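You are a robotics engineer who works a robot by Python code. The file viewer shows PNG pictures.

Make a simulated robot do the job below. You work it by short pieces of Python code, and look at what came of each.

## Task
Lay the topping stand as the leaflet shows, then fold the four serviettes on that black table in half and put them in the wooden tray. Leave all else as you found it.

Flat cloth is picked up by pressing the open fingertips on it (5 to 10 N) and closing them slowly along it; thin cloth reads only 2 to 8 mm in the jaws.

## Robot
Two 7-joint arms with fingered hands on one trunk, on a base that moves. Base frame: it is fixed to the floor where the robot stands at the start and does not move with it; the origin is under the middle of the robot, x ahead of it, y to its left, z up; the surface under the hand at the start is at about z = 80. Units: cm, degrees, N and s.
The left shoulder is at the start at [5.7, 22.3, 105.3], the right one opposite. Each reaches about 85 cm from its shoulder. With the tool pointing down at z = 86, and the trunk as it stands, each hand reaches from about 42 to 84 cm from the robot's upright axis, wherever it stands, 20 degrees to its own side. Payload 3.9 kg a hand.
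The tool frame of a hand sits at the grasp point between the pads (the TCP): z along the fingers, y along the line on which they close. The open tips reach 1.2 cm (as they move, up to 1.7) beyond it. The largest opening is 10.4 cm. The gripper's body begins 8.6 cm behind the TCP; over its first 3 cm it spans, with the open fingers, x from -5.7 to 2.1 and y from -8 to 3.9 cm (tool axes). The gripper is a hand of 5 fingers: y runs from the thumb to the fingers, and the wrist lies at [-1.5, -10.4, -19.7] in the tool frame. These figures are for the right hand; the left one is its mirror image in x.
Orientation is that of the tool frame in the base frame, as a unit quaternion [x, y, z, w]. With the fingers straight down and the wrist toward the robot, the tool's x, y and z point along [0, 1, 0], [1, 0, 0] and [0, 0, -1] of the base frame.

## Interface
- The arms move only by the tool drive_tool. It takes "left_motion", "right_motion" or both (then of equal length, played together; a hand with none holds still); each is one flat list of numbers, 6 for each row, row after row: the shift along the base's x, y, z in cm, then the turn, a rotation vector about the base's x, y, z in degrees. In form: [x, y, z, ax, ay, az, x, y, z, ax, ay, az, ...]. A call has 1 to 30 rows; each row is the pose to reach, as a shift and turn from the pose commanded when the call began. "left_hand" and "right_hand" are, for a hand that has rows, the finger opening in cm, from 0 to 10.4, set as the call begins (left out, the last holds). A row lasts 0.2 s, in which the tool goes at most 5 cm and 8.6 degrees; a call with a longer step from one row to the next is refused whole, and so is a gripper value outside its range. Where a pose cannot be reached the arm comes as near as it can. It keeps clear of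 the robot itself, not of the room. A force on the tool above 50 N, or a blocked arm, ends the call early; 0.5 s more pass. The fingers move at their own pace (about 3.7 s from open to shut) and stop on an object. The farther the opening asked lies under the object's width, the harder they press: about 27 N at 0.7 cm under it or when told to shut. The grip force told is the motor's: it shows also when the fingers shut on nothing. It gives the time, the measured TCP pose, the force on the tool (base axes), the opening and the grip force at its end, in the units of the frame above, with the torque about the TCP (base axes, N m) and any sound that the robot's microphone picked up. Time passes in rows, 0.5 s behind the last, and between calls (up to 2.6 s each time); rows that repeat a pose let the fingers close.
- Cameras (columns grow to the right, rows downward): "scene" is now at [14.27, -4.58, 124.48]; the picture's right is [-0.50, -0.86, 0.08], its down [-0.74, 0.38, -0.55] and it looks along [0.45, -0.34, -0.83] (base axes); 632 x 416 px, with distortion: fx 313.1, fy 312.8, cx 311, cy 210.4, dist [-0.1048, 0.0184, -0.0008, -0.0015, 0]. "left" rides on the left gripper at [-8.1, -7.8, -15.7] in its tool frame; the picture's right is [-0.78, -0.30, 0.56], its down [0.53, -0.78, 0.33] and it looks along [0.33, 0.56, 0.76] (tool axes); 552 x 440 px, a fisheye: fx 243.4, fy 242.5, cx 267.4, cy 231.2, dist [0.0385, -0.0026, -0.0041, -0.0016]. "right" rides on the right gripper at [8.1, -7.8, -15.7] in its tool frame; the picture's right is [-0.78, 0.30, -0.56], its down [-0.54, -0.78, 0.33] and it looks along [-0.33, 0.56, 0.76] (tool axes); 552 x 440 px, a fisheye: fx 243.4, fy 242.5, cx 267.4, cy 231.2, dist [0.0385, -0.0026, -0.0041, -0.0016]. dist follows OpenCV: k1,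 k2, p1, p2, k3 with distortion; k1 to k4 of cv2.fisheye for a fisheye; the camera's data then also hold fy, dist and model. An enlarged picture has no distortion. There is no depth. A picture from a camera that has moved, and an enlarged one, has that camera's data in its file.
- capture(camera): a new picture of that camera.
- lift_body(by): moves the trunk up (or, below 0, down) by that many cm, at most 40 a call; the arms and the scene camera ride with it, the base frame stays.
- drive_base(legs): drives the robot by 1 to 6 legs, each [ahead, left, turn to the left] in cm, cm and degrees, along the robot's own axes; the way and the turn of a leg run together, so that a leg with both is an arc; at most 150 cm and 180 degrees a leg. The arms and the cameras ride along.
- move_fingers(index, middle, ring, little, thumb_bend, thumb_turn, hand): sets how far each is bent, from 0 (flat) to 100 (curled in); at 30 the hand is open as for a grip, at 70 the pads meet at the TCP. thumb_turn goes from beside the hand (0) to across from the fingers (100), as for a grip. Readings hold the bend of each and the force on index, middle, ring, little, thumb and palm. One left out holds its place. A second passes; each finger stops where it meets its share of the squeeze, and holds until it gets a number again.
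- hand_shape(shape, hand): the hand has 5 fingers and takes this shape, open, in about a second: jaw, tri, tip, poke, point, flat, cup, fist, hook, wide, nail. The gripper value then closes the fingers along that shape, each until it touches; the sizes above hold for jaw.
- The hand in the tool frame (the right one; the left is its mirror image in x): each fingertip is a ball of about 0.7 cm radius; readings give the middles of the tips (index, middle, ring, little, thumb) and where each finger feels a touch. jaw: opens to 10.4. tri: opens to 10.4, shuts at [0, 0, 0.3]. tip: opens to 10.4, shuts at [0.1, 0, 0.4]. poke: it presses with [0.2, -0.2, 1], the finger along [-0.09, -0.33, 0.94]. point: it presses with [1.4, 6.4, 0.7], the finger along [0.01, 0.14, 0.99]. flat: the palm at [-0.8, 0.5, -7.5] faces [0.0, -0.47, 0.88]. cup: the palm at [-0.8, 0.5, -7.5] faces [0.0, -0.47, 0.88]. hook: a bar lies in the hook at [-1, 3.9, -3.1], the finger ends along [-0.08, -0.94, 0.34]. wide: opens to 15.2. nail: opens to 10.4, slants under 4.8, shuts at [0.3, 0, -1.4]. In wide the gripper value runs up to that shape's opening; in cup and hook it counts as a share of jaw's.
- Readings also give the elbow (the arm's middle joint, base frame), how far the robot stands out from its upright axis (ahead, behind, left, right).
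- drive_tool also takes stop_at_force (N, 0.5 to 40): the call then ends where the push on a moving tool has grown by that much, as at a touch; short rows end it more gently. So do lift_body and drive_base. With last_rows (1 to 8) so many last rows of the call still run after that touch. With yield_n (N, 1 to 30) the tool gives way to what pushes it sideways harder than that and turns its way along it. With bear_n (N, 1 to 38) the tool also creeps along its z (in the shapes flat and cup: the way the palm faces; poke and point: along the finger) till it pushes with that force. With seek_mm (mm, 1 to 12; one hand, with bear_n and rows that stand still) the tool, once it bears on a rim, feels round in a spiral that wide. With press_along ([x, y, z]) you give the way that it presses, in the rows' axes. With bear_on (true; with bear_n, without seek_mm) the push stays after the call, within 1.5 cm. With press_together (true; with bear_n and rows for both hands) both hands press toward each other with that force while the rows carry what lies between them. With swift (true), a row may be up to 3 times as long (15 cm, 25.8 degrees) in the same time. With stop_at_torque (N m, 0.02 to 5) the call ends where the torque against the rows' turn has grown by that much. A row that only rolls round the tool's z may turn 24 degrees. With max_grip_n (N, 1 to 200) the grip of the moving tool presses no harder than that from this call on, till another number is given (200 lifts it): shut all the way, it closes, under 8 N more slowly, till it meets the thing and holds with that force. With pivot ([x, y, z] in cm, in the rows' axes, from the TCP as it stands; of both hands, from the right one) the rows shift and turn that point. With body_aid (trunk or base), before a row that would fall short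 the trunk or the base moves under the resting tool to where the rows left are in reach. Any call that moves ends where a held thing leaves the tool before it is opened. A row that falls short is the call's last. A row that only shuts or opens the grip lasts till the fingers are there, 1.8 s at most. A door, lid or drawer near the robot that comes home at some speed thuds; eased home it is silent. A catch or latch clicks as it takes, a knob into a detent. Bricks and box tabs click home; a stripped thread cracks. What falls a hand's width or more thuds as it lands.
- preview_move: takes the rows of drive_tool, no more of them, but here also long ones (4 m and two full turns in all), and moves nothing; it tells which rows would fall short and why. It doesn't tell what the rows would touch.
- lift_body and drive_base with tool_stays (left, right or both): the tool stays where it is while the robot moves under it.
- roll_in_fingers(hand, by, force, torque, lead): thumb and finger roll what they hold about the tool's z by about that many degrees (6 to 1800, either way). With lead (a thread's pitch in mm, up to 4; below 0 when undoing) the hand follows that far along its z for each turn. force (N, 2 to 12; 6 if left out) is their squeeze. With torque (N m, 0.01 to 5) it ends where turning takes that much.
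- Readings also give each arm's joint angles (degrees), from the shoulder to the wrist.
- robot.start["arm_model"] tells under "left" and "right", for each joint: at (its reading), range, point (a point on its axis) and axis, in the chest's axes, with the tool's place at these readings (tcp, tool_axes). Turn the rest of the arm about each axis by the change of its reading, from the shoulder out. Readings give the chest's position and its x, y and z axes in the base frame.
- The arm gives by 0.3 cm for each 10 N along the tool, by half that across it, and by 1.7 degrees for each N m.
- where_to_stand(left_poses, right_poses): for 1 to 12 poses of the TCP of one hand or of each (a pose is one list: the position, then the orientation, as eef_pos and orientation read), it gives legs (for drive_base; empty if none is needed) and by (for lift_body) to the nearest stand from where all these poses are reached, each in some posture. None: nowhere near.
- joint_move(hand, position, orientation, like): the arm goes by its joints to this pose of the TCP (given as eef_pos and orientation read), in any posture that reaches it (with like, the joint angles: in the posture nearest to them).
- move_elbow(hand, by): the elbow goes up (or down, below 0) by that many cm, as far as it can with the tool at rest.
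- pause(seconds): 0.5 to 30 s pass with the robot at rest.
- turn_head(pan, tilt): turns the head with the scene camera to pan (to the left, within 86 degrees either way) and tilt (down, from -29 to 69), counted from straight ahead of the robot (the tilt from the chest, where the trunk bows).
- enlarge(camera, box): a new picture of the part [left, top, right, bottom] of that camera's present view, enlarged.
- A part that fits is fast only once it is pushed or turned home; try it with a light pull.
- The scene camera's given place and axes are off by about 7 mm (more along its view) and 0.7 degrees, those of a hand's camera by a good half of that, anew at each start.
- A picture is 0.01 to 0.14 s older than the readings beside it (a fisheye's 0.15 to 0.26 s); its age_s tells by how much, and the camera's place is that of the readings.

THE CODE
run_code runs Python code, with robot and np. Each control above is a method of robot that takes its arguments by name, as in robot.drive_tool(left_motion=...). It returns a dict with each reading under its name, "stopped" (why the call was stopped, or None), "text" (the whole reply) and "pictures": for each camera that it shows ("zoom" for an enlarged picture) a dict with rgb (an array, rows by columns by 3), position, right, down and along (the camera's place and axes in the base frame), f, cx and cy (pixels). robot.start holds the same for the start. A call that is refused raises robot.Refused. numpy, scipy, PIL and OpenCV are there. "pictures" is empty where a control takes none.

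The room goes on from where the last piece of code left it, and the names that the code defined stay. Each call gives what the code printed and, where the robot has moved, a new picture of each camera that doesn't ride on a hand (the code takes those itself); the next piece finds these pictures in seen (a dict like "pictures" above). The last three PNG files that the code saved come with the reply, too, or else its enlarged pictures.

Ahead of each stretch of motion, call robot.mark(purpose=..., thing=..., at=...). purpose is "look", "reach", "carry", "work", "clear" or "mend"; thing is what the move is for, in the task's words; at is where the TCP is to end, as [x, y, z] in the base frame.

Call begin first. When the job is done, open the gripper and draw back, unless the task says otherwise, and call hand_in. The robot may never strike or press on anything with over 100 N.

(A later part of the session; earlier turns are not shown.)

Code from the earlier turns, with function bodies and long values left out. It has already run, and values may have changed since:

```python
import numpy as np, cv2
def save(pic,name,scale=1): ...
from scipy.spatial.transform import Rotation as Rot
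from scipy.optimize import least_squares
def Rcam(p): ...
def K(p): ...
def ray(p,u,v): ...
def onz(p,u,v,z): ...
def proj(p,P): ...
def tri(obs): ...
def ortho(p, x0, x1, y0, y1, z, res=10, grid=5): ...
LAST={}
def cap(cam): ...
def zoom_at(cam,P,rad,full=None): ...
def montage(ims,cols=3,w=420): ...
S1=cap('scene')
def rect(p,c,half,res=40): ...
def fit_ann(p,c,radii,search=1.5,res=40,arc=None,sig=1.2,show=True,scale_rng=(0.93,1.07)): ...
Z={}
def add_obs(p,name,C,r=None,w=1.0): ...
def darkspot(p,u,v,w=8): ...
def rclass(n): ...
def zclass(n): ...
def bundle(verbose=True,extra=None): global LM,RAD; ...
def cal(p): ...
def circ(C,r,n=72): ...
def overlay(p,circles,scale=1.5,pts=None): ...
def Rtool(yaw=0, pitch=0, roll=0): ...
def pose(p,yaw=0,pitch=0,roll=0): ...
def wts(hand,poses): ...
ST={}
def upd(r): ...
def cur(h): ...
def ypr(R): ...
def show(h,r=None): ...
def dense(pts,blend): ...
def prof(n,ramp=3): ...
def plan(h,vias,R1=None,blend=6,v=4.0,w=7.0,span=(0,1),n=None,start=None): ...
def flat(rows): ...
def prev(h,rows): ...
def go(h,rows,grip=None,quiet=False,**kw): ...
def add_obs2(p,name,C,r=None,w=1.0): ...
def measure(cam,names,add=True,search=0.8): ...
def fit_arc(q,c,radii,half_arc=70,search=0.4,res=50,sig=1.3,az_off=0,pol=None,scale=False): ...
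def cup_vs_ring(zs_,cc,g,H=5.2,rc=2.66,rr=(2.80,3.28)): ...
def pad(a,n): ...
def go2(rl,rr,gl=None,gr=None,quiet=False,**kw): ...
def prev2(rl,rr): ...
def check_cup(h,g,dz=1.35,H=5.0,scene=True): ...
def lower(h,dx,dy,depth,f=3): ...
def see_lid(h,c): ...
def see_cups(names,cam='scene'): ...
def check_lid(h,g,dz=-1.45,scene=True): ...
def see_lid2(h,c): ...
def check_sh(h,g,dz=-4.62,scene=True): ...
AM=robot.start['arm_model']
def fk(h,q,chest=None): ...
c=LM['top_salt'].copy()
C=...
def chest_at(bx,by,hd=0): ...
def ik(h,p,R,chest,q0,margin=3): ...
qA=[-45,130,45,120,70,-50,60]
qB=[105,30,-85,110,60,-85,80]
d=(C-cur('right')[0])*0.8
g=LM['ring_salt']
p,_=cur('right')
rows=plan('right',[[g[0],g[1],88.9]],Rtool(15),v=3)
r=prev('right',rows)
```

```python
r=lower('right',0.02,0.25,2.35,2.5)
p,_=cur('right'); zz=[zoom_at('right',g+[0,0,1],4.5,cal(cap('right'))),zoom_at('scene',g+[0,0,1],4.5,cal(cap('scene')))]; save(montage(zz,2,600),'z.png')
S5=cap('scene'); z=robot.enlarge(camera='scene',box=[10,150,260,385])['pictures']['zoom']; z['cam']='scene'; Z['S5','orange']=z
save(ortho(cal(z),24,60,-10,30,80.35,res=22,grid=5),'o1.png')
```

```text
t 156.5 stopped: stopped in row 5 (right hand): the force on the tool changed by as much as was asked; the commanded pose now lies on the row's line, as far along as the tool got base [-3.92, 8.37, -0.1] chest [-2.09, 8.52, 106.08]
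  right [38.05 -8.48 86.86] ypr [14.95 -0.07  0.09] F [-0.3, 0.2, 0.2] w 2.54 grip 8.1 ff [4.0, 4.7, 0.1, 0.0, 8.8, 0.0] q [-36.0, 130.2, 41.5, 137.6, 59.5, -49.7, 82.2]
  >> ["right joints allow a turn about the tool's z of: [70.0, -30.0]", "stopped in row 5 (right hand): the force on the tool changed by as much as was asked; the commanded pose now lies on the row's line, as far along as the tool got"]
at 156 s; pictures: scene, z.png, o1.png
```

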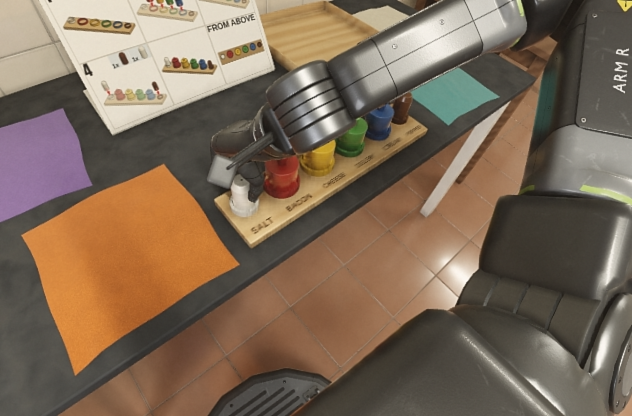

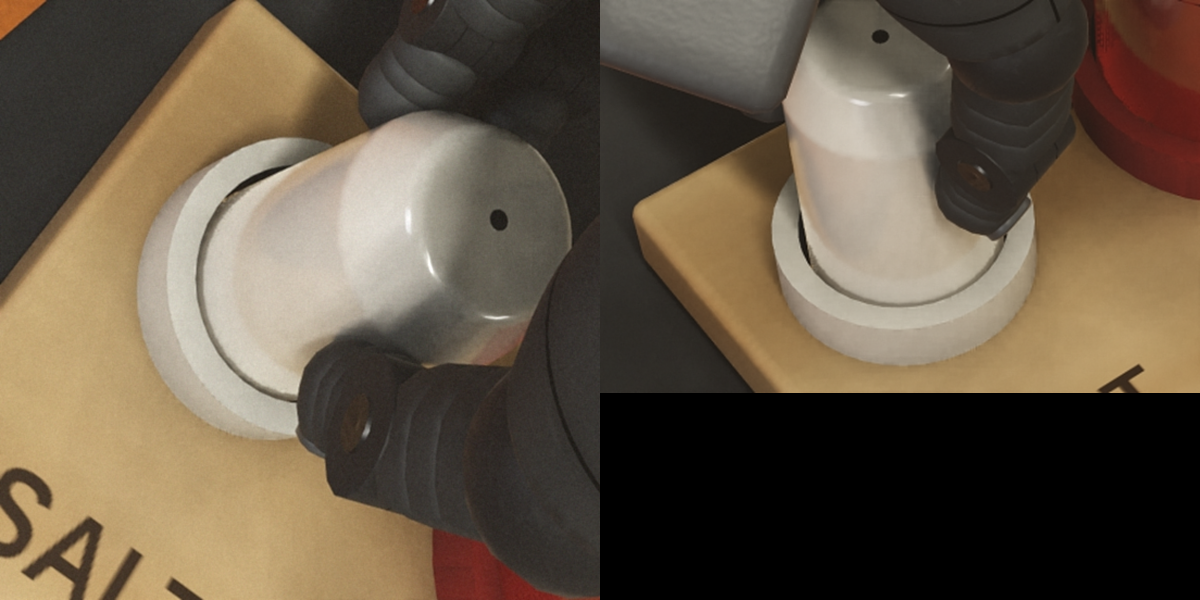

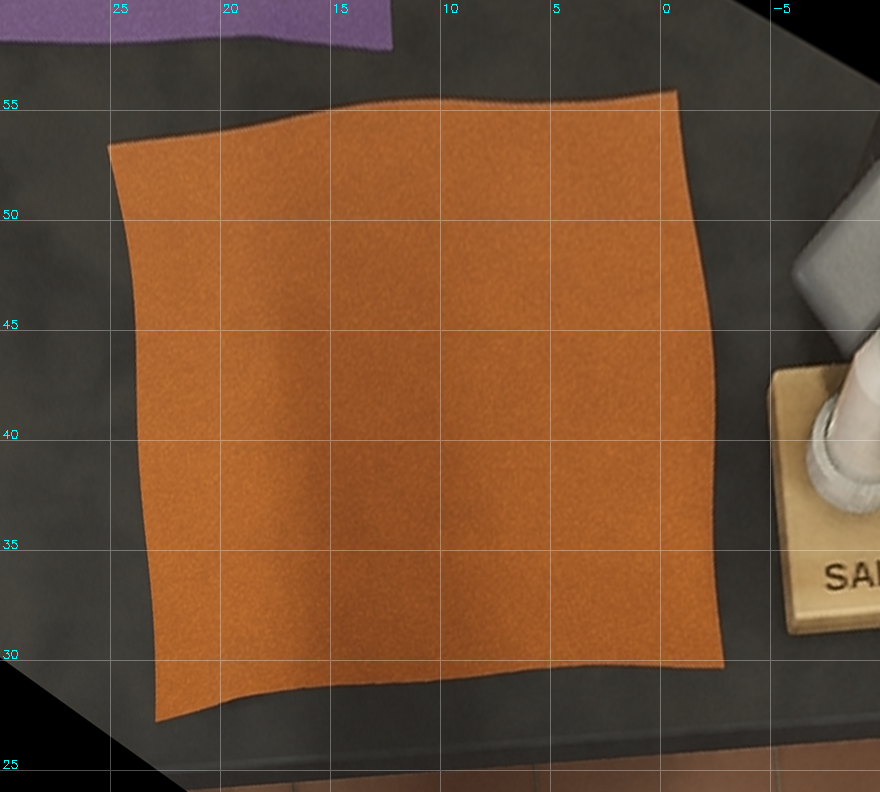

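```python
ch=(np.array(ST['chest position']),np.array(ST['chest axes']).T)
for p1,p2 in[([42,-8,100],[43,0.8,98]),([44,-12,102],[43,0.8,98]),([38,-8.5,98],[43,0.8,98])]:
    q1,e1,_=ik('right',np.array(p1),Rtool(15),ch,ST['right_joint angles'])
    for qb in([100,45,-85,125,65,-80,75],[80,45,-65,125,70,-90,70]):
        q2,e2,el=ik('right',np.array(p2),Rtool(13),ch,qb); print(np.round(q1),round(e1,2),np.round(q2),round(e2,2),el)
        for t in np.linspace(0,1,7)[1:-1]:
            P,R,pts=fk('right',q1+(q2-q1)*t,ch); print('   ',P,ypr(R),'elbow',pts[3])
```

```text
[-31. 129.  61. 123.  90. -61.  56.] 0.0 [119.  39. -88. 119.  76. -81.  70.] 0.0 [ 26.94 -32.52 114.71]
    [ 42.29 -22.06 102.47] [-6.94  4.15  4.49] elbow [  7.08 -43.07 118.9 ]
    [ 40.89 -28.07 100.19] [-19.17   1.59  16.61] elbow [  2.76 -45.87 111.22]
    [ 42.   -24.54  96.7 ] [-20.35  -4.37  27.38] elbow [  5.61 -46.07 103.4 ]
    [ 43.87 -14.59  95.96] [-10.59  -6.74  30.58] elbow [ 13.76 -43.66 100.39]
    [43.67 -4.21 97.1 ] [ 4.14 -4.11 21.61] elbow [ 22.53 -38.95 104.59]
[-31. 129.  61. 123.  90. -61.  56.] 0.0 [114.  38. -82. 119.  74. -85.  69.] 0.0 [ 27.68 -32.39 112.68]
    [ 42.29 -22.09 102.41] [-6.82  4.06  3.88] elbow [  7.25 -43.07 118.83]
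    [ 40.77 -28.39 100.1 ] [-19.28   1.54  15.19] elbow [  2.91 -45.87 111.19]
    [ 41.72 -25.36  96.41] [-20.96  -4.44  25.42] elbow [  5.52 -46.07 103.25]
    [ 43.72 -15.79  95.42] [-11.84  -7.07  28.75] elbow [ 13.48 -43.65  99.75]
    [43.82 -5.25 96.69] [ 2.9  -4.43 20.65] elbow [ 22.47 -38.9  103.2 ]
[-28. 125.  58. 117.  95. -61.  45.] 0.0 [119.  39. -88. 119.  76. -81.  70.] 0.0 [ 26.94 -32.52 114.71]
    [ 42.78 -24.83 103.12] [-5.59  2.98  5.7 ] elbow [  6.17 -43.8  117.52]
    [ 41.26 -29.25  99.92] [-16.62   0.15  17.74] elbow [  2.86 -46.07 109.85]
    [ 42.48 -24.59  96.39] [-17.17  -5.2   27.87] elbow [  6.29 -45.93 102.63]
    [ 44.19 -14.29  95.87] [-7.79 -7.02 30.28] elbow [ 14.41 -43.37 100.26]
    [43.79 -4.06 97.09] [ 5.5  -4.4  20.98] elbow [ 22.81 -38.72 104.73]
[-28. 125.  58. 117.  95. -61.  45.] 0.0 [114.  38. -82. 119.  74. -85.  69.] 0.0 [ 27.68 -32.39 112.68]
    [ 42.75 -24.88 103.05] [-5.47  2.79  5.08] elbow [  6.33 -43.8  117.45]
    [ 41.09 -29.58  99.79] [-16.74  -0.07  16.33] elbow [  2.97 -46.07 109.82]
    [ 42.17 -25.41  96.05] [-17.79  -5.48  25.96] elbow [  6.17 -45.93 102.45]
    [ 44.02 -15.48  95.3 ] [-9.02 -7.5  28.52] elbow [ 14.12 -43.36  99.58]
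    [43.92 -5.08 96.67] [ 4.33 -4.78 20.05] elbow [ 22.76 -38.68 103.32]
[-27. 125.  56. 132.  87. -60.  62.] 0.0 [119.  39. -88. 119.  76. -81.  70.] 0.0 [ 26.94 -32.52 114.71]
    [ 39.44 -20.06 100.31] [-5.41  4.02  6.03] elbow [  5.94 -43.81 117.58]
    [ 39.4  -24.66  98.83] [-16.25   1.81  18.21] elbow [  2.8  -46.08 109.85]
    [ 41.01 -21.18  96.47] [-16.74  -3.29  28.32] elbow [  6.33 -45.92 102.66]
    [ 42.84 -12.34  96.17] [-7.47 -5.31 30.62] elbow [ 14.45 -43.37 100.35]
    [42.94 -3.33 97.12] [ 5.62 -3.37 21.17] elbow [ 22.81 -38.72 104.81]
[-27. 125.  56. 132.  87. -60.  62.] 0.0 [114.  38. -82. 119.  74. -85.  69.] 0.0 [ 27.68 -32.39 112.68]
    [ 39.45 -20.14 100.28] [-5.32  4.01  5.38] elbow [  6.1  -43.81 117.51]
    [ 39.31 -25.06  98.74] [-16.43   1.86  16.78] elbow [  2.91 -46.08 109.82]
    [ 40.82 -22.05  96.18] [-17.46  -3.28  26.41] elbow [  6.21 -45.92 102.48]
    [ 42.8  -13.55  95.67] [-8.8  -5.55 28.88] elbow [ 14.18 -43.36  99.67]
    [43.15 -4.34 96.78] [ 4.39 -3.6  20.27] elbow [ 22.77 -38.67 103.4 ]
at 156 s; pictures: none, as the robot has not moved
```

```python
robot.mark(purpose='clear',thing='salt shaker',at=[39,-8.5,101])
go('right',np.zeros((1,6)),5.5,quiet=True)
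p,_=cur('right')
rows=plan('right',[[p[0],p[1],94],[39.5,-8.5,101]],Rtool(15),blend=[3],v=4); r=prev('right',rows)
assert 'every row is in reach' in r['text']
go('right',rows)
robot.mark(purpose='reach',thing='orange serviette',at=[42.5,0.8,81.4])
P=pose([42.6,0.8,98],13)
r=upd(robot.joint_move(hand='right',position=P[:3],orientation=P[3:],like=[119,39,-88,119,76,-81,70])); show('right',r)
cap('scene'); z=robot.enlarge(camera='scene',box=[200,70,440,260])['pictures']['zoom']; save(z,'z.png',1.5)
```

```text
preview right 6 every row is in reach
right fingertips at the last pose, as now bent (base frame): [[42.6, -6.8, 100.6], [43.1, -8.5, 100.6], [39.5, -11.1, 106.6], [39.7, -12.3, 107.3], [36.0, -9.4, 100.7]]
t 159.9 stopped: None base [-3.92, 8.37, -0.1] chest [-2.11, 8.51, 106.09]
  right [ 39.48  -8.53 101.07] ypr [14.95 -0.07  0.09] F [0.2, -0.4, 0.0] w 5.62 grip 0.1 ff [0.1, 0.0, 0.0, 0.0, 0.0, 0.1] q [-17.8, 130.7, 49.2, 126.6, 96.6, -55.8, 56.5]
  >> ["right joints allow a turn about the tool's z of: [70.0, -150.0]"]
t 164.7 stopped: None base [-3.92, 8.37, -0.1] chest [-2.09, 8.57, 106.16]
  right [42.61  0.82 97.99] ypr [13.07 -0.23  0.11] F [0.3, -0.1, -0.4] w 5.62 grip 0.0 ff [0.0, 0.1, 0.0, 0.1, 0.1, 0.1] q [116.1, 38.4, -84.7, 120.0, 74.9, -83.6, 70.1]
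at 165 s; pictures: scene, z.png
```

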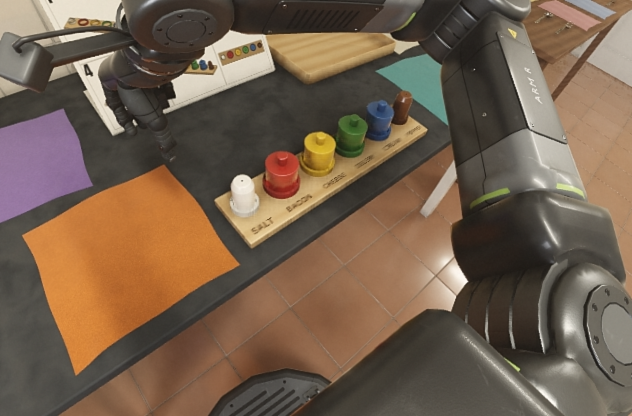

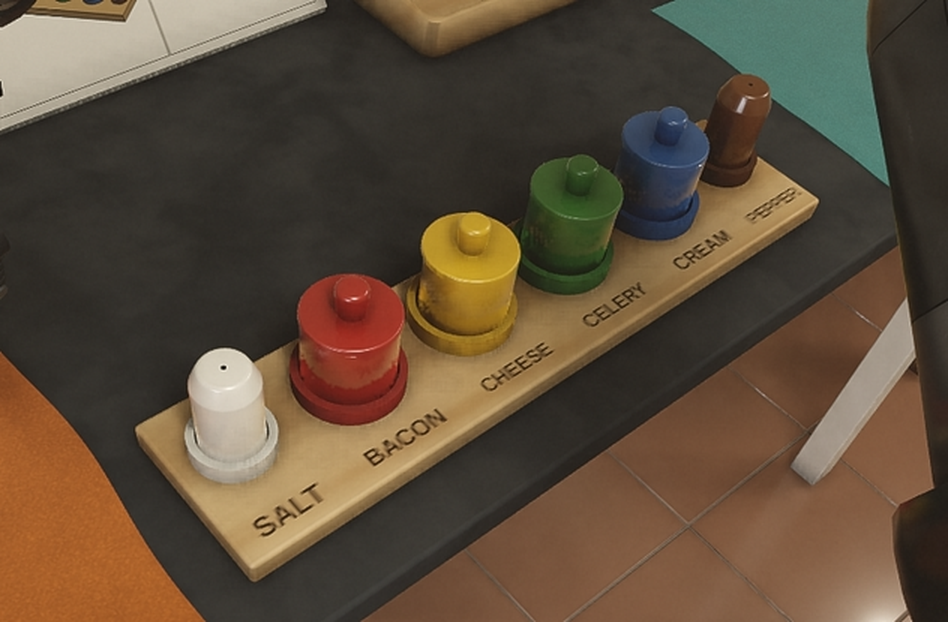

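```python
PR=np.array([42.6,0.3,82.2]); PL=np.array([40.85,21.3,82.2])
rl=plan('left',[[PL[0],PL[1]+2,90],PL],Rtool(-3),blend=[6],v=3.5,span=(0,0.7))
rr=plan('right',[PR],Rtool(13),n=len(rl))
r=prev2(rl,rr)
if 'every row is in reach' in r['text']:
    robot.mark(purpose='reach',thing='orange serviette',at=[42.6,0.3,81.4])
    r=upd(robot.turn_head(pan=2,tilt=48))
    go2(rl,rr,5.6,5.6)
    save(np.hstack([cap('left')['rgb'],cap('right')['rgb']]),'h.png',1.2)
```

```text
preview 12 every row is in reach
left fingertips at the last pose, as now bent (base frame): [[43.2, 20.2, 81.8], [43.3, 22.0, 81.8], [40.3, 23.7, 87.7], [40.2, 24.8, 88.5], [38.2, 21.4, 81.9]]
right fingertips at the last pose, as now bent (base frame): [[45.7, 1.9, 81.8], [46.2, 0.2, 81.8], [42.4, -2.3, 87.8], [42.5, -3.5, 88.4], [39.1, -0.5, 81.9]]
t 169.0 stopped: None base [-3.92, 8.37, -0.1] chest [-1.99, 8.46, 106.1]
  left [40.81 21.19 82.24] ypr [-2.75  0.16  0.  ] F [-0.1, 0.0, -0.1] w 5.42 grip 0.1 ff [0.0, 0.0, 0.0, 0.0, 0.0, 0.0] q [93.0, 46.7, -90.8, 131.5, 46.3, -84.4, 84.5]
  right [42.59  0.23 82.22] ypr [12.98  0.18  0.14] F [-0.1, -0.2, 0.2] w 5.62 grip 0.1 ff [0.0, 0.1, 0.0, 0.1, 0.1, 0.1] q [99.2, 40.0, -97.1, 125.2, 49.0, -74.7, 79.3]
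  >> ["left joints allow a turn about the tool's z of: [240.0, -90.0]", "right joints allow a turn about the tool's z of: [100.0, -230.0]"]
at 169 s; pictures: scene, h.png
```

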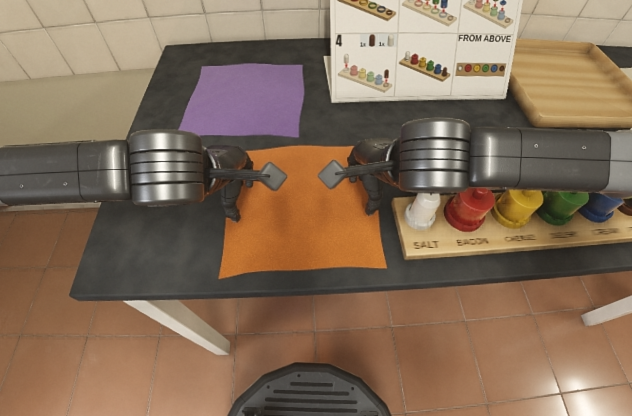

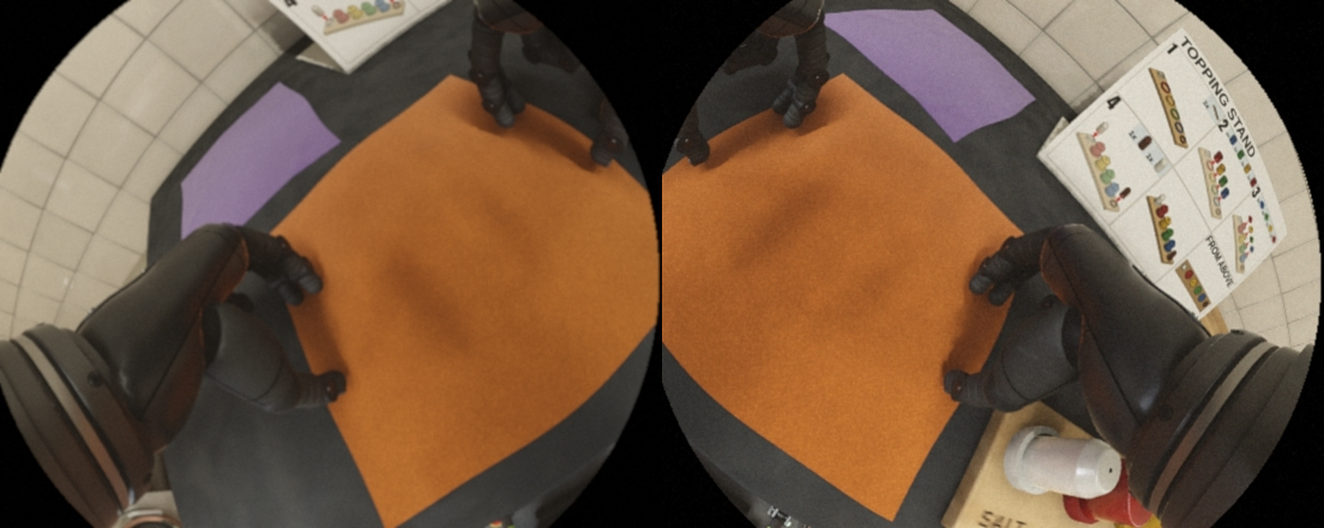

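```python
robot.mark(purpose='work',thing='orange serviette',at=[42.6,0.3,81.4])
Z0=np.zeros((6,6))
r=go2(Z0,Z0,bear_n=7); print(ST['left_fingertips'],ST['right_fingertips'])
```

```text
t 170.8 stopped: None base [-3.92, 8.37, -0.1] chest [-2.14, 8.46, 106.11]
  left [40.85 21.21 81.26] ypr [-2.76  0.41 -0.07] F [-0.6, 1.1, 9.0] w 5.56 grip 0.1 ff [0.1, 0.0, 0.1, 0.0, 0.0, 0.0] q [91.5, 46.7, -91.4, 131.0, 44.1, -83.6, 84.7]
  right [42.68  0.26 81.17] ypr [13.07  0.34  0.12] F [0.3, -0.5, 6.7] w 5.58 grip 0.0 ff [0.0, 0.0, 0.0, 0.1, 0.0, 0.0] q [97.6, 39.8, -97.7, 124.5, 47.1, -73.9, 79.5]
  >> ["left joints allow a turn about the tool's z of: [240.0, -90.0]", "right joints allow a turn about the tool's z of: [100.0, -230.0]"]
[[-0.96, 3.4, 0.37], [0.78, 3.48, 0.37], [2.5, -0.69, -5.48], [3.63, -0.83, -6.21], [-0.04, -3.68, 0.33]] [[0.93, 3.55, 0.33], [-0.96, 3.35, 0.29], [-2.49, -0.7, -5.63], [-3.79, -0.91, -6.24], [-0.1, -3.72, 0.2]]
at 171 s; pictures: scene
```

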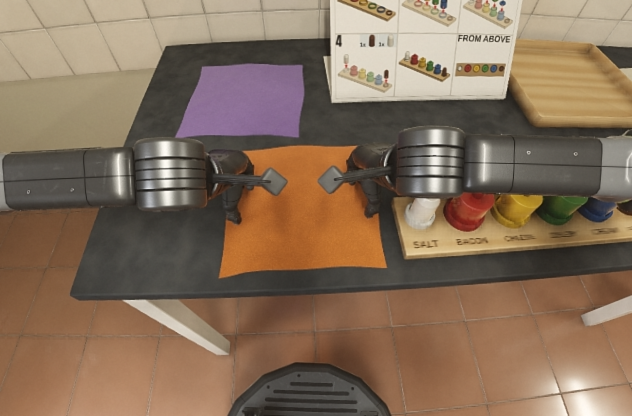

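```python
Z0=np.zeros((12,6))
r=go2(Z0,Z0,0,0,bear_n=7,max_grip_n=7.5); print(ST['left_fingertips'],ST['right_fingertips'])
def views(name='h.png'):
    L=cap('left'); R=cap('right'); save(np.hstack([L['rgb'],R['rgb']]),name,1.2)
views()
zz=[zoom_at(h,cur(h)[0]+[0,0,0.5],5,cal(LAST[h])) for h in('left','right')]; save(montage(zz,2,600),'z.png')
```

```text
t 173.2 stopped: stopped in row 1 (right hand): the held thing left the tool; the commanded pose is now the measured one base [-3.92, 8.37, -0.1] chest [-2.0, 8.46, 106.07]
  left [40.92 21.17 81.26] ypr [-3.24 -0.01  0.32] F [0.0, 0.0, 0.1] w 2.5 grip 7.2 ff [0.0, 0.0, 0.1, 0.0, 0.1, 0.0] q [91.7, 46.4, -91.2, 130.9, 44.8, -83.8, 84.1]
  right [42.54  0.26 81.14] ypr [13.07 -0.32  0.04] F [-0.1, -0.3, 0.6] w 2.16 grip 7.3 ff [0.0, 0.1, 0.1, 0.0, 0.0, 0.0] q [97.8, 39.8, -97.5, 124.6, 48.0, -74.2, 79.3]
  >> ["left joints allow a turn about the tool's z of: [240.0, -90.0]", "right joints allow a turn about the tool's z of: [100.0, -230.0]", 'stopped in row 1 (right hand): the held thing left the tool; the commanded pose is now the measured one']
[[-0.77, 2.31, 0.28], [0.91, 0.93, 0.24], [2.5, -0.76, -5.69], [3.6, -0.8, -6.31], [-0.14, -1.51, 0.07]] [[0.77, 0.3, 0.16], [-0.84, 1.53, 0.25], [-2.51, -0.67, -6.35], [-3.6, -0.87, -6.88], [-0.05, -1.92, 0.08]]
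at 174 s; pictures: scene, h.png, z.png
```

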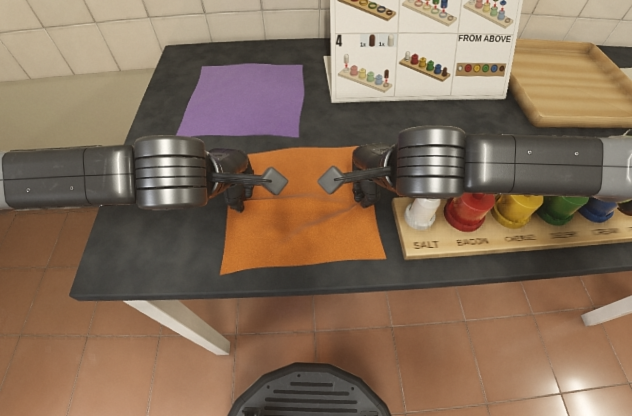

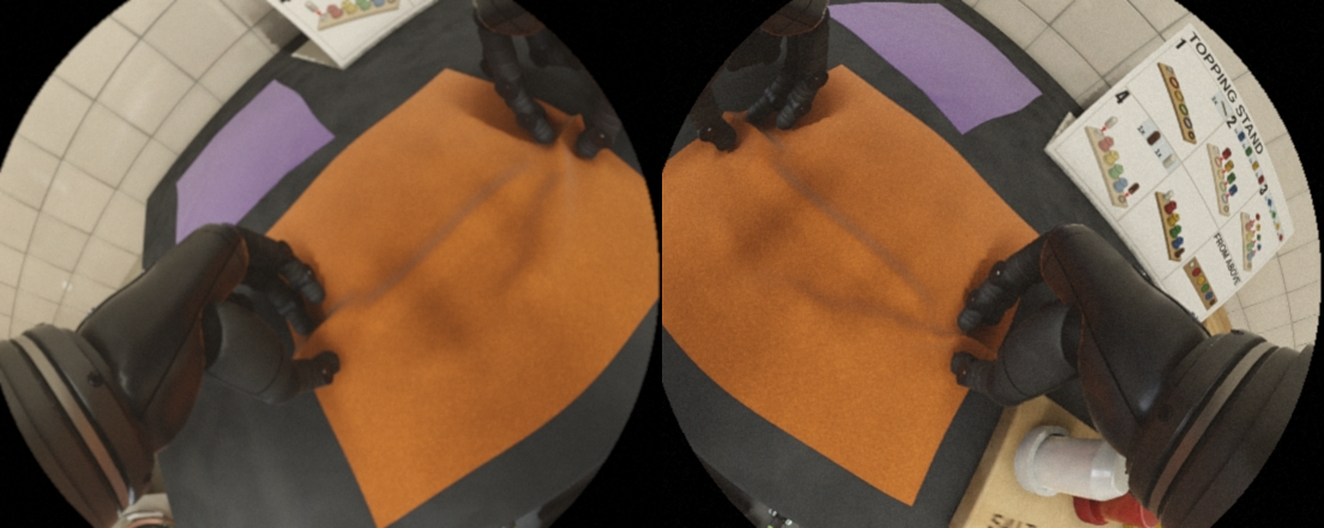

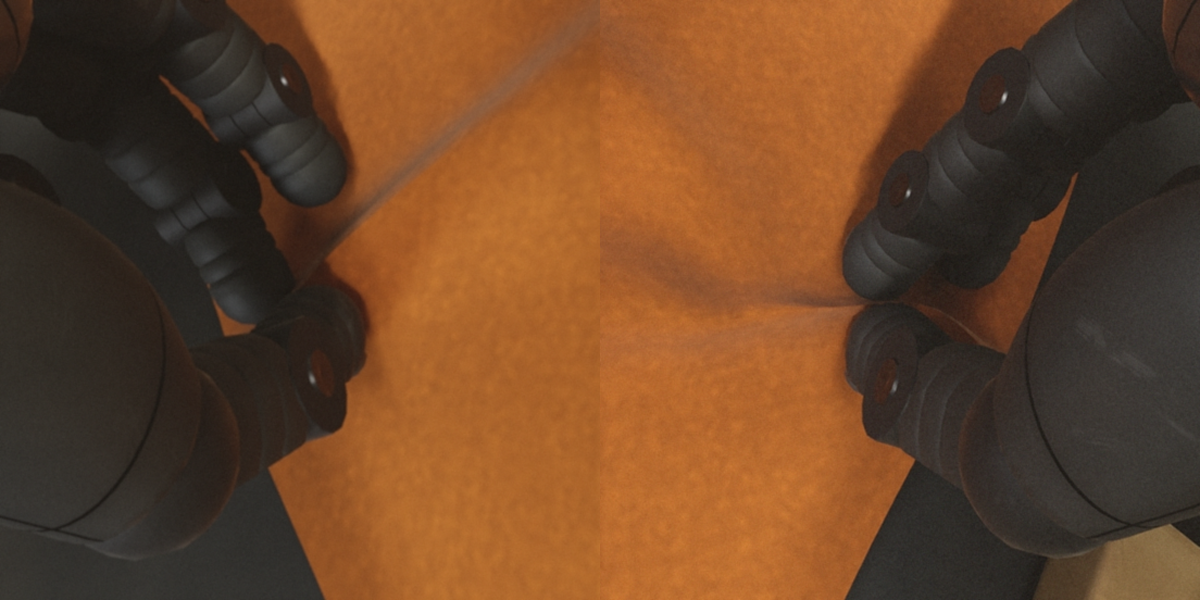

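```python
Z0=np.zeros((5,6))
r=go2(Z0,Z0,0,0,bear_n=5,max_grip_n=20); print(ST['left_fingertips'],ST['right_fingertips'])
views()
zz=[zoom_at(h,cur(h)[0]+[0,0,0.5],5,cal(LAST[h])) for h in('left','right')]; save(montage(zz,2,600),'z.png')
```

```text
t 176.9 stopped: None base [-3.93, 8.37, -0.1] chest [-2.12, 8.45, 106.1]
  left [40.87 21.06 81.29] ypr [-3.24 -0.    0.16] F [-1.3, -2.2, 4.0] w 0.0 grip 20.2 ff [0.0, 0.0, 0.0, 0.0, 0.1, 0.0] q [91.6, 46.3, -91.2, 130.7, 44.8, -83.7, 84.1]
  right [42.47  0.33 81.11] ypr [13.23 -0.12  0.34] F [-2.0, 1.7, 5.0] w 0.14 grip 19.8 ff [0.1, 0.1, 0.0, 0.0, 0.1, 0.1] q [97.5, 39.8, -97.5, 124.6, 47.6, -74.0, 79.4]
  >> ["left joints allow a turn about the tool's z of: [240.0, -90.0]", "right joints allow a turn about the tool's z of: [100.0, -230.0]"]
[[-0.99, 0.33, 0.36], [0.97, 0.04, 0.44], [2.46, -0.41, -6.53], [3.74, -0.58, -7.02], [-0.14, -0.53, 0.32]] [[1.0, -0.18, 0.29], [-0.93, 0.39, 0.08], [-2.49, -0.42, -6.69], [-3.74, -0.64, -7.13], [-0.02, -1.04, 0.09]]
at 177 s; pictures: scene, h.png, z.png
```

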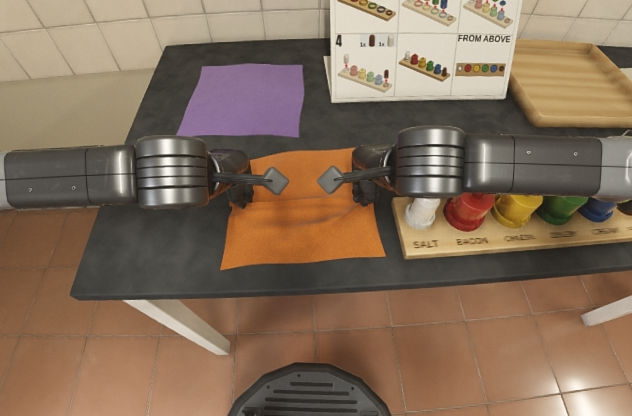

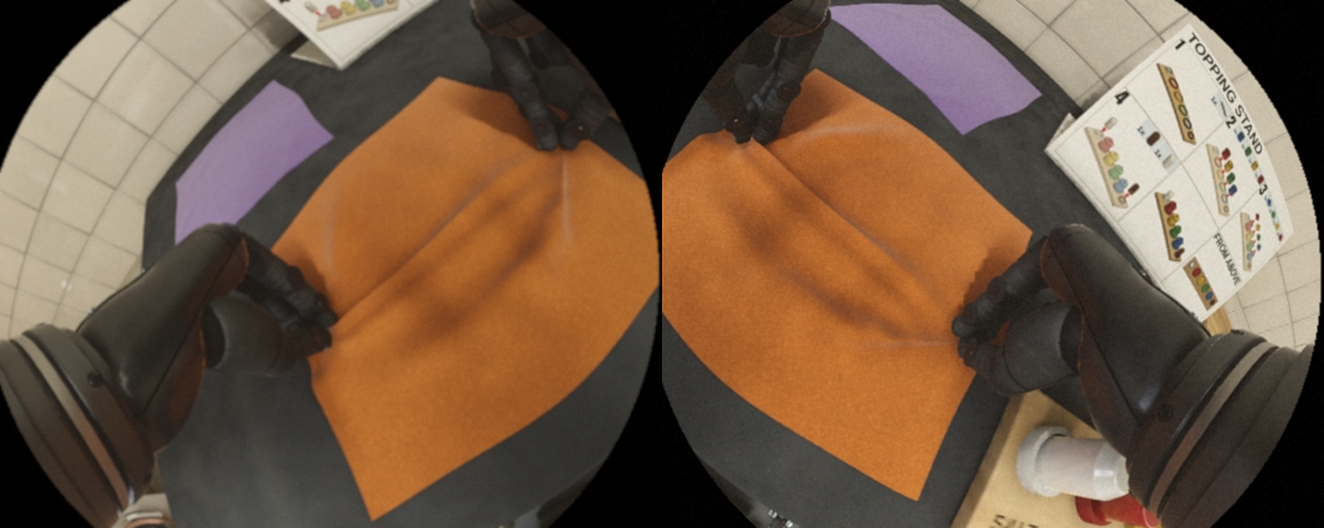

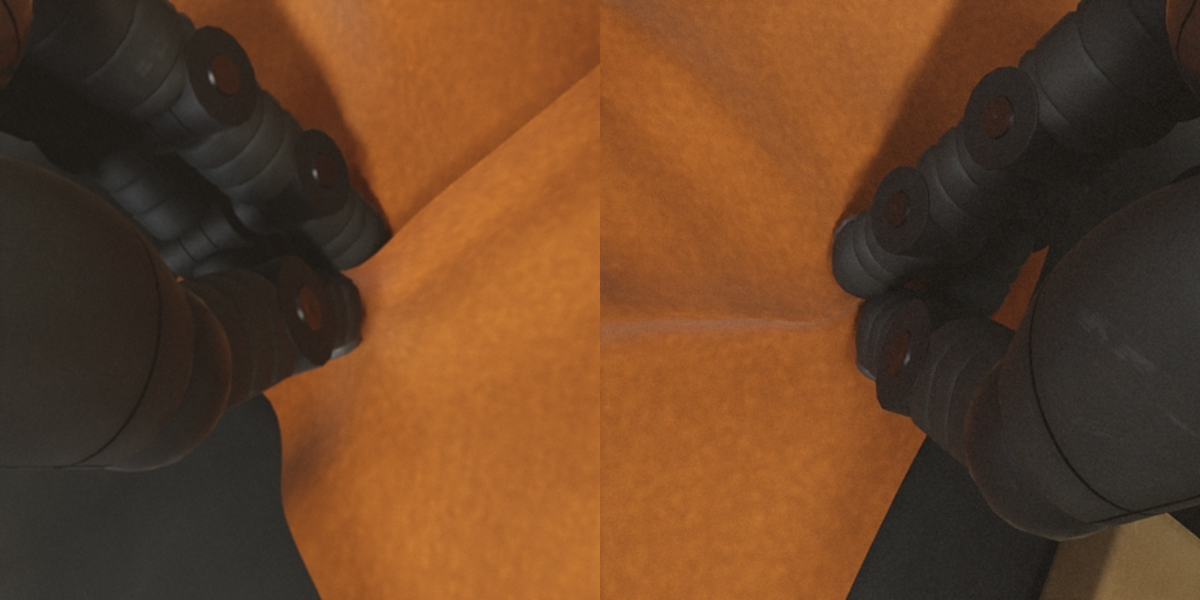

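```python
up=np.array([[0,0,z,0,0,0] for z in(0.4,1.2,2.2,3.2,4.0,4.5)])
r=go2(up,up)
views()
```

```text
t 178.9 stopped: None base [-3.92, 8.37, -0.1] chest [-1.98, 8.46, 106.09]
  left [40.94 21.14 85.65] ypr [-3.08 -0.    0.16] F [-0.2, 0.1, -0.2] w 0.0 grip 20.3 ff [0.0, 0.1, 0.0, 0.0, 0.0, 0.0] q [96.1, 46.4, -86.5, 131.6, 52.3, -87.3, 82.1]
  right [42.53  0.3  85.38] ypr [13.07 -0.23  0.11] F [0.2, 0.0, -0.4] w 0.02 grip 19.5 ff [0.0, 0.0, 0.0, 0.0, 0.1, 0.1] q [101.8, 40.1, -93.4, 125.4, 54.7, -77.2, 77.0]
  >> ["left joints allow a turn about the tool's z of: [240.0, -90.0]", "right joints allow a turn about the tool's z of: [130.0, -230.0]"]
at 179 s; pictures: scene, h.png
```

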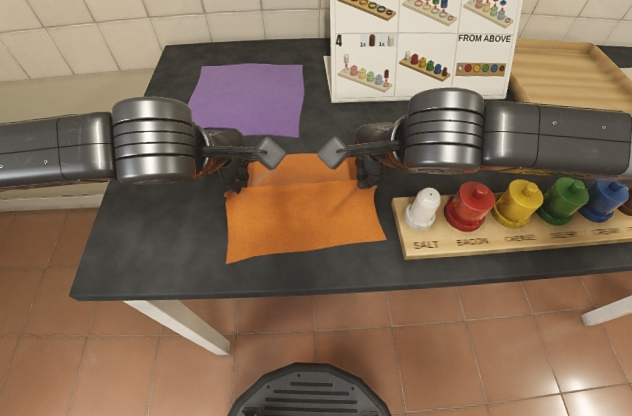

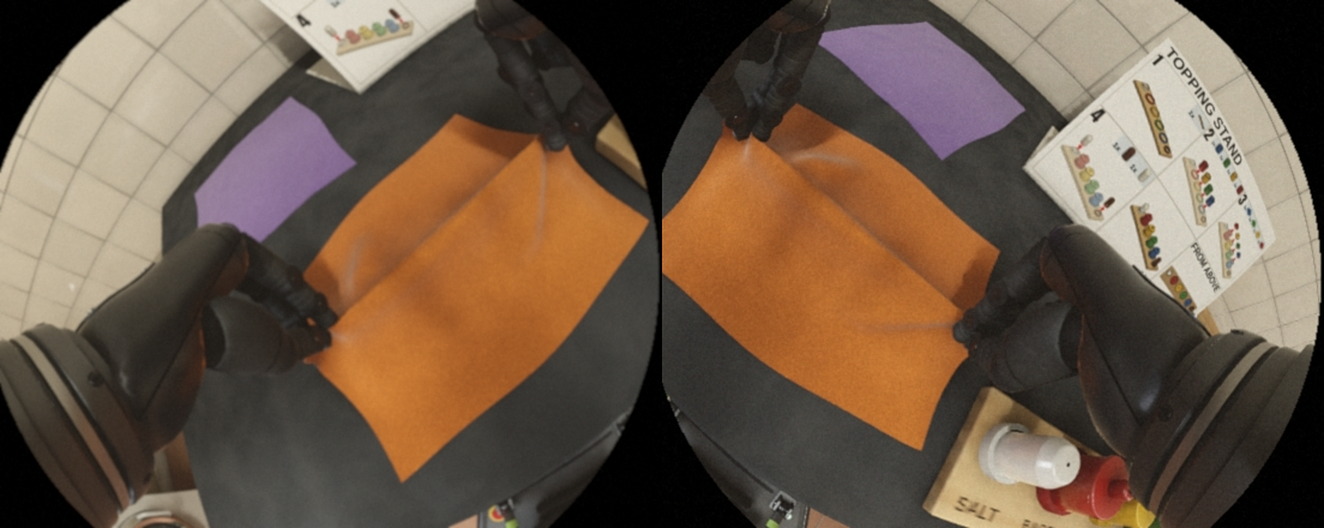

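```python
pl,_=cur('left'); pr,_=cur('right')
robot.mark(purpose='work',thing='orange serviette',at=[54,0.3,100])
rl=plan('left',[[pl[0],pl[1],99],[pl[0]+12,pl[1],100]],None,blend=[4],v=2.6)
rr=rl.copy(); rr[:,2]*=(100-pr[2])/(100-pl[2])
r=prev2(rl,rr)
if 'every row is in reach' in r['text']:
    go2(rl,rr); views()
    z=zoom_at('scene',(cur('left')[0]+cur('right')[0])/2-[0,0,7],16,cal(cap('scene'))); save(z,'z.png',1.5)
```

```text
preview 13 every row is in reach
left fingertips at the last pose, as now bent (base frame): [[53.2, 20.2, 99.6], [53.1, 22.2, 99.6], [52.6, 23.7, 106.6], [52.5, 24.9, 107.0], [52.5, 21.1, 99.7]]
right fingertips at the last pose, as now bent (base frame): [[53.7, 1.0, 99.9], [55.0, -0.7, 99.8], [54.6, -2.2, 106.6], [54.7, -3.4, 107.1], [54.0, 0.1, 100.0]]
t 182.3 stopped: None base [-3.92, 8.37, -0.1] chest [-1.9, 8.46, 106.08]
  left [52.96 21.15 99.97] ypr [-3.08  0.15  0.33] F [-0.1, -0.3, 0.0] w 0.0 grip 19.9 ff [0.1, 0.1, 0.1, 0.1, 0.0, 0.0] q [109.9, 36.7, -78.1, 100.0, 69.3, -87.9, 58.6]
  right [54.52  0.3  99.99] ypr [13.07 -0.14  0.18] F [0.2, 0.2, -0.3] w 0.0 grip 20.3 ff [0.0, 0.0, 0.0, 0.0, 0.1, 0.0] q [114.3, 31.3, -85.0, 93.2, 75.4, -77.9, 50.9]
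  >> ["left joints allow a turn about the tool's z of: [130.0, -120.0]", "right joints allow a turn about the tool's z of: [120.0, -110.0]"]
at 183 s; pictures: scene, h.png, z.png
```

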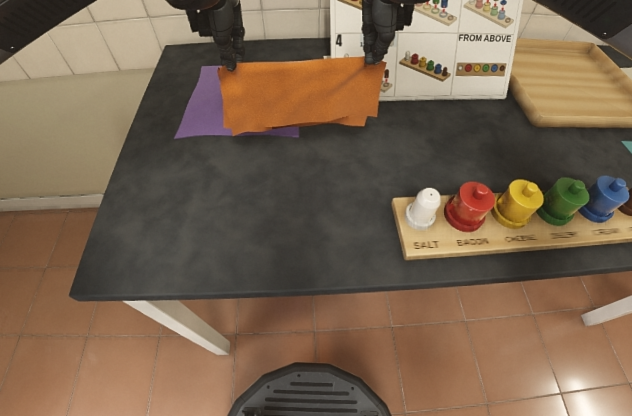

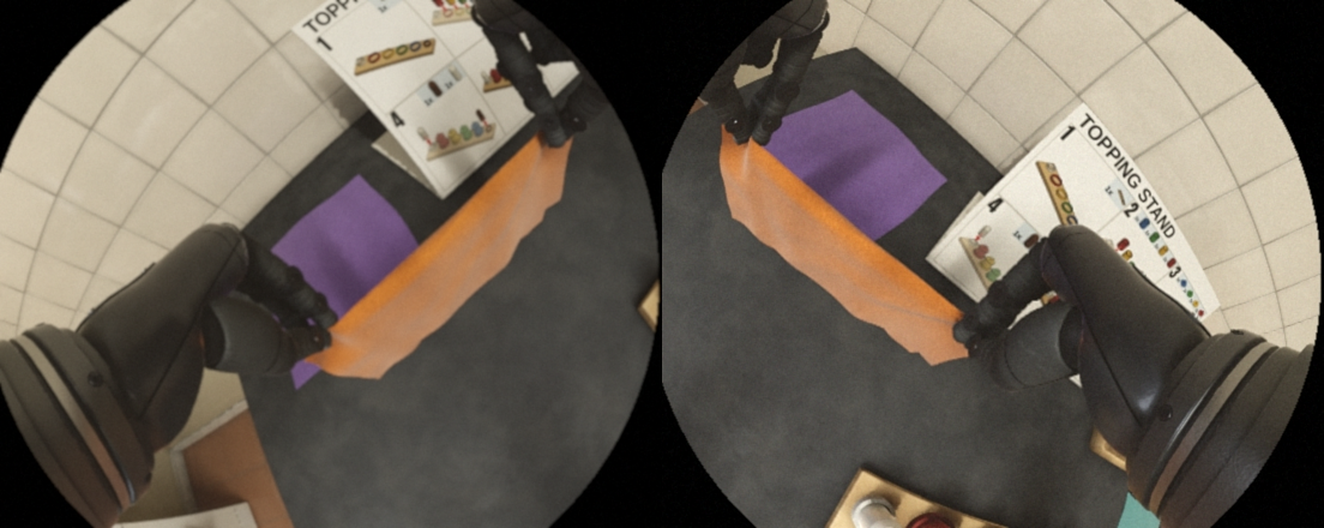

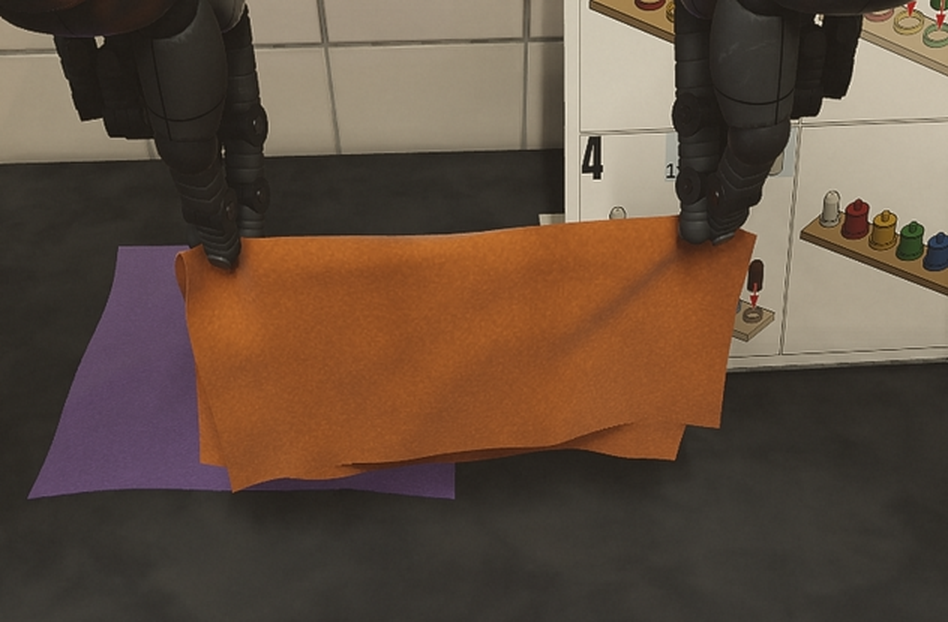

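```python
pl,_=cur('left'); pr,_=cur('right'); e=(pl-pr); e[2]=0; e/=np.linalg.norm(e); nrm=np.array([e[1],-e[0],0]); mid=(pl+pr)/2
def onplane(q,u,v,P,n):
    o,d=ray(q,u,v); return o+d*np.dot(P-o,n)/np.dot(d,n)
q=cal(z)
for nm,(u,v) in dict(LtopEnd=(178,254),RtopEnd=(755,235),Lnear=(233,492),Lfar=(200,463),Rnear=(720,428),Rfar=(676,460),midtop=(450,235),midnear=(470,458),midfar=(470,462)).items():
    P=onplane(q,u/1.5,v/1.5,mid,nrm); print(nm,'along',round(np.dot(P-mid,e),1),'below TCP',round(mid[2]-P[2],1))
zz=[zoom_at(h,mid-[0,0,9],17,cal(LAST[h])) for h in('left','right')]; save(montage(zz,2,650),'z.png')
```

```text
LtopEnd along 12.5 below TCP 0.9
RtopEnd along -12.5 below TCP 0.8
Lnear along 13.1 below TCP 14.7
Lfar along 14.4 below TCP 12.6
Rnear along -12.9 below TCP 11.5
Rfar along -10.9 below TCP 13.5
midtop along 0.8 below TCP 0.4
midnear along 0.2 below TCP 12.9
midfar along 0.2 below TCP 13.2
at 183 s; pictures: z.png
```

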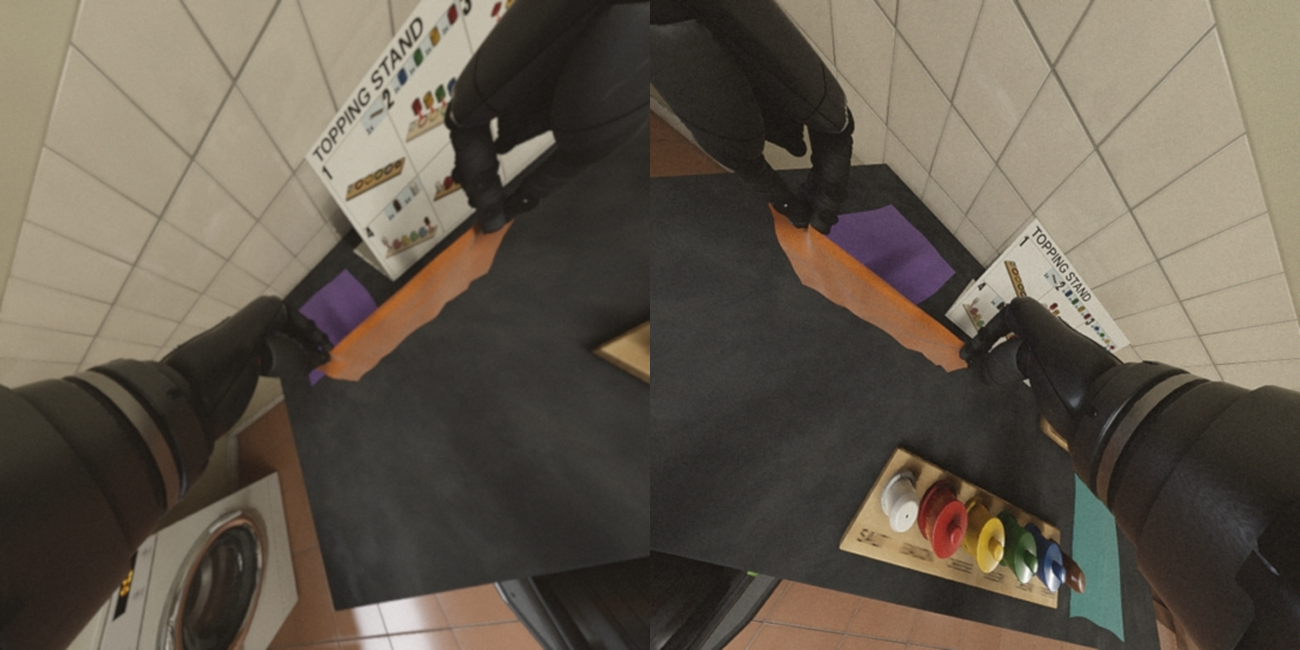

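```python
robot.mark(purpose='carry',thing='orange serviette',at=[81.5,-66.3,82.6])
r=upd(robot.drive_base(legs=[[18.4,-65.4,0]])); show(['left','right'],r); print(ST['left_elbow'],ST['right_elbow'])
views()
S6=cap('scene'); zt=robot.enlarge(camera='scene',box=[190,20,450,200])['pictures']['zoom']; zt['cam']='scene'; save(zt,'z.png',1.5)
```

```text
t 187.0 stopped: None base [14.82, -56.65, 0.4] chest [16.29, -56.6, 106.1]
  left [ 71.03 -43.41 100.02] ypr [-2.59  0.08  0.24] F [-0.3, -0.1, -0.1] w 0.0 grip 20.1 ff [0.1, 0.1, 0.0, 0.0, 0.1, 0.1] q [109.9, 36.8, -78.0, 100.0, 69.3, -87.9, 58.6]
  right [ 72.72 -64.29 100.07] ypr [13.65 -0.07  0.09] F [0.3, 0.0, 0.3] w 0.0 grip 19.9 ff [0.1, 0.1, 0.0, 0.1, 0.0, 0.0] q [114.4, 31.3, -84.9, 93.3, 75.4, -78.0, 50.9]
[46.6, -16.2, 111.0] [48.2, -94.1, 113.3]
at 188 s; pictures: scene, h.png, z.png
```

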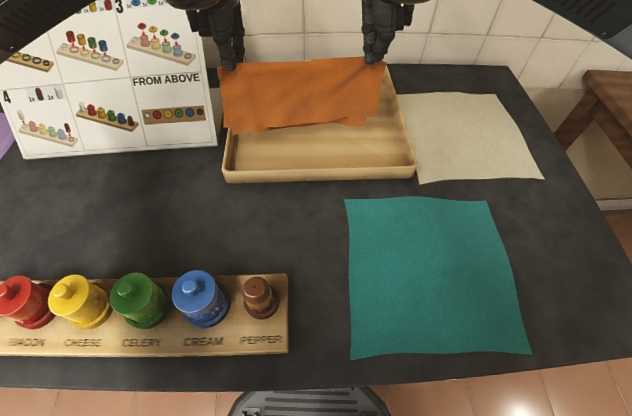

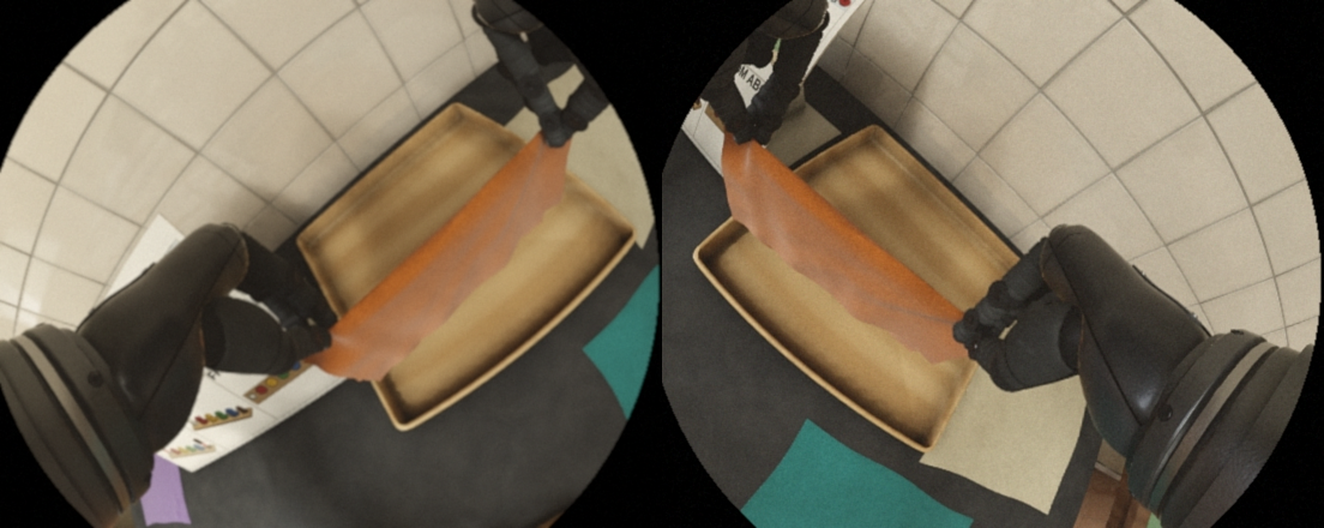

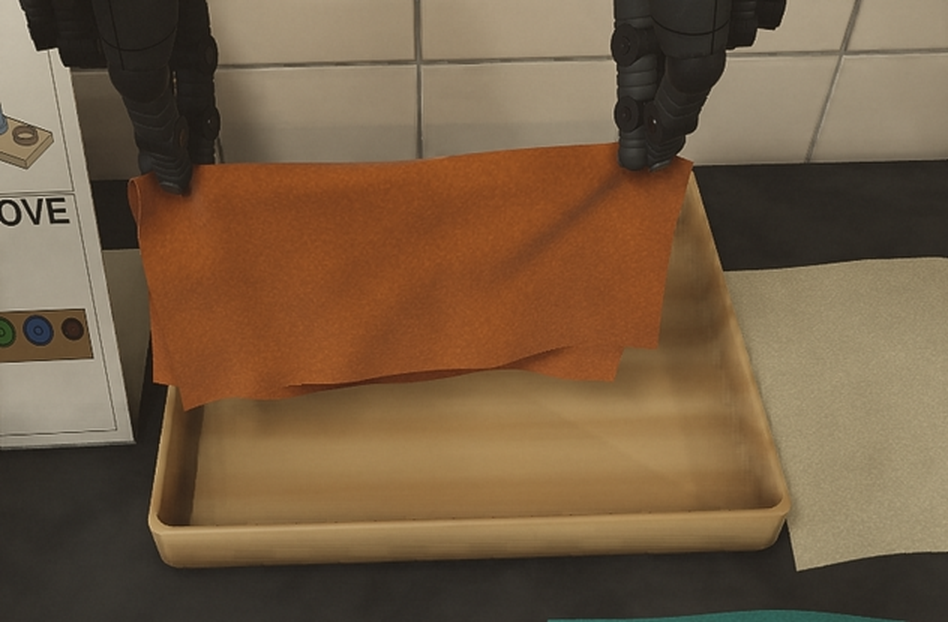

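```python
L6=LAST['left']; R6=LAST['right']
zl=zoom_at('left',[81,-55,82],20,cal(L6)); zr=zoom_at('right',[81,-55,82],20,cal(R6))
save(np.hstack([ortho(cal(L6),60,104,-80,-33,83.6,res=14,grid=5),ortho(cal(R6),60,104,-80,-33,83.6,res=14,grid=5)]),'o1.png')
Z['S6','teal']=robot.enlarge(camera='scene',box=[330,185,545,370])['pictures']['zoom']; Z['S6','teal']['cam']='scene'
Z['S6','cream']=robot.enlarge(camera='scene',box=[380,80,560,195])['pictures']['zoom']; Z['S6','cream']['cam']='scene'
save(np.hstack([ortho(cal(Z['S6','teal']),30,66,-92,-56,80.3,res=18,grid=5),ortho(cal(Z['S6','cream']),61,97,-104,-68,80.3,res=18,grid=5)]),'o2.png')
for nm,(u,v) in dict(NLtop=(152,524),NRtop=(789,514),NLbot=(165,566),NRbot=(775,548)).items(): print(nm,onz(cal(zt),u/1.5,v/1.5,83.6 if 'top' in nm else 80.25))
```

```text
NLtop [ 64.08 -40.    83.6 ]
NRtop [ 65.94 -74.25  83.6 ]
NLbot [ 63.83 -39.96  80.25]
NRbot [ 66.3  -74.47  80.25]
at 188 s; pictures: o1.png, o2.png
```

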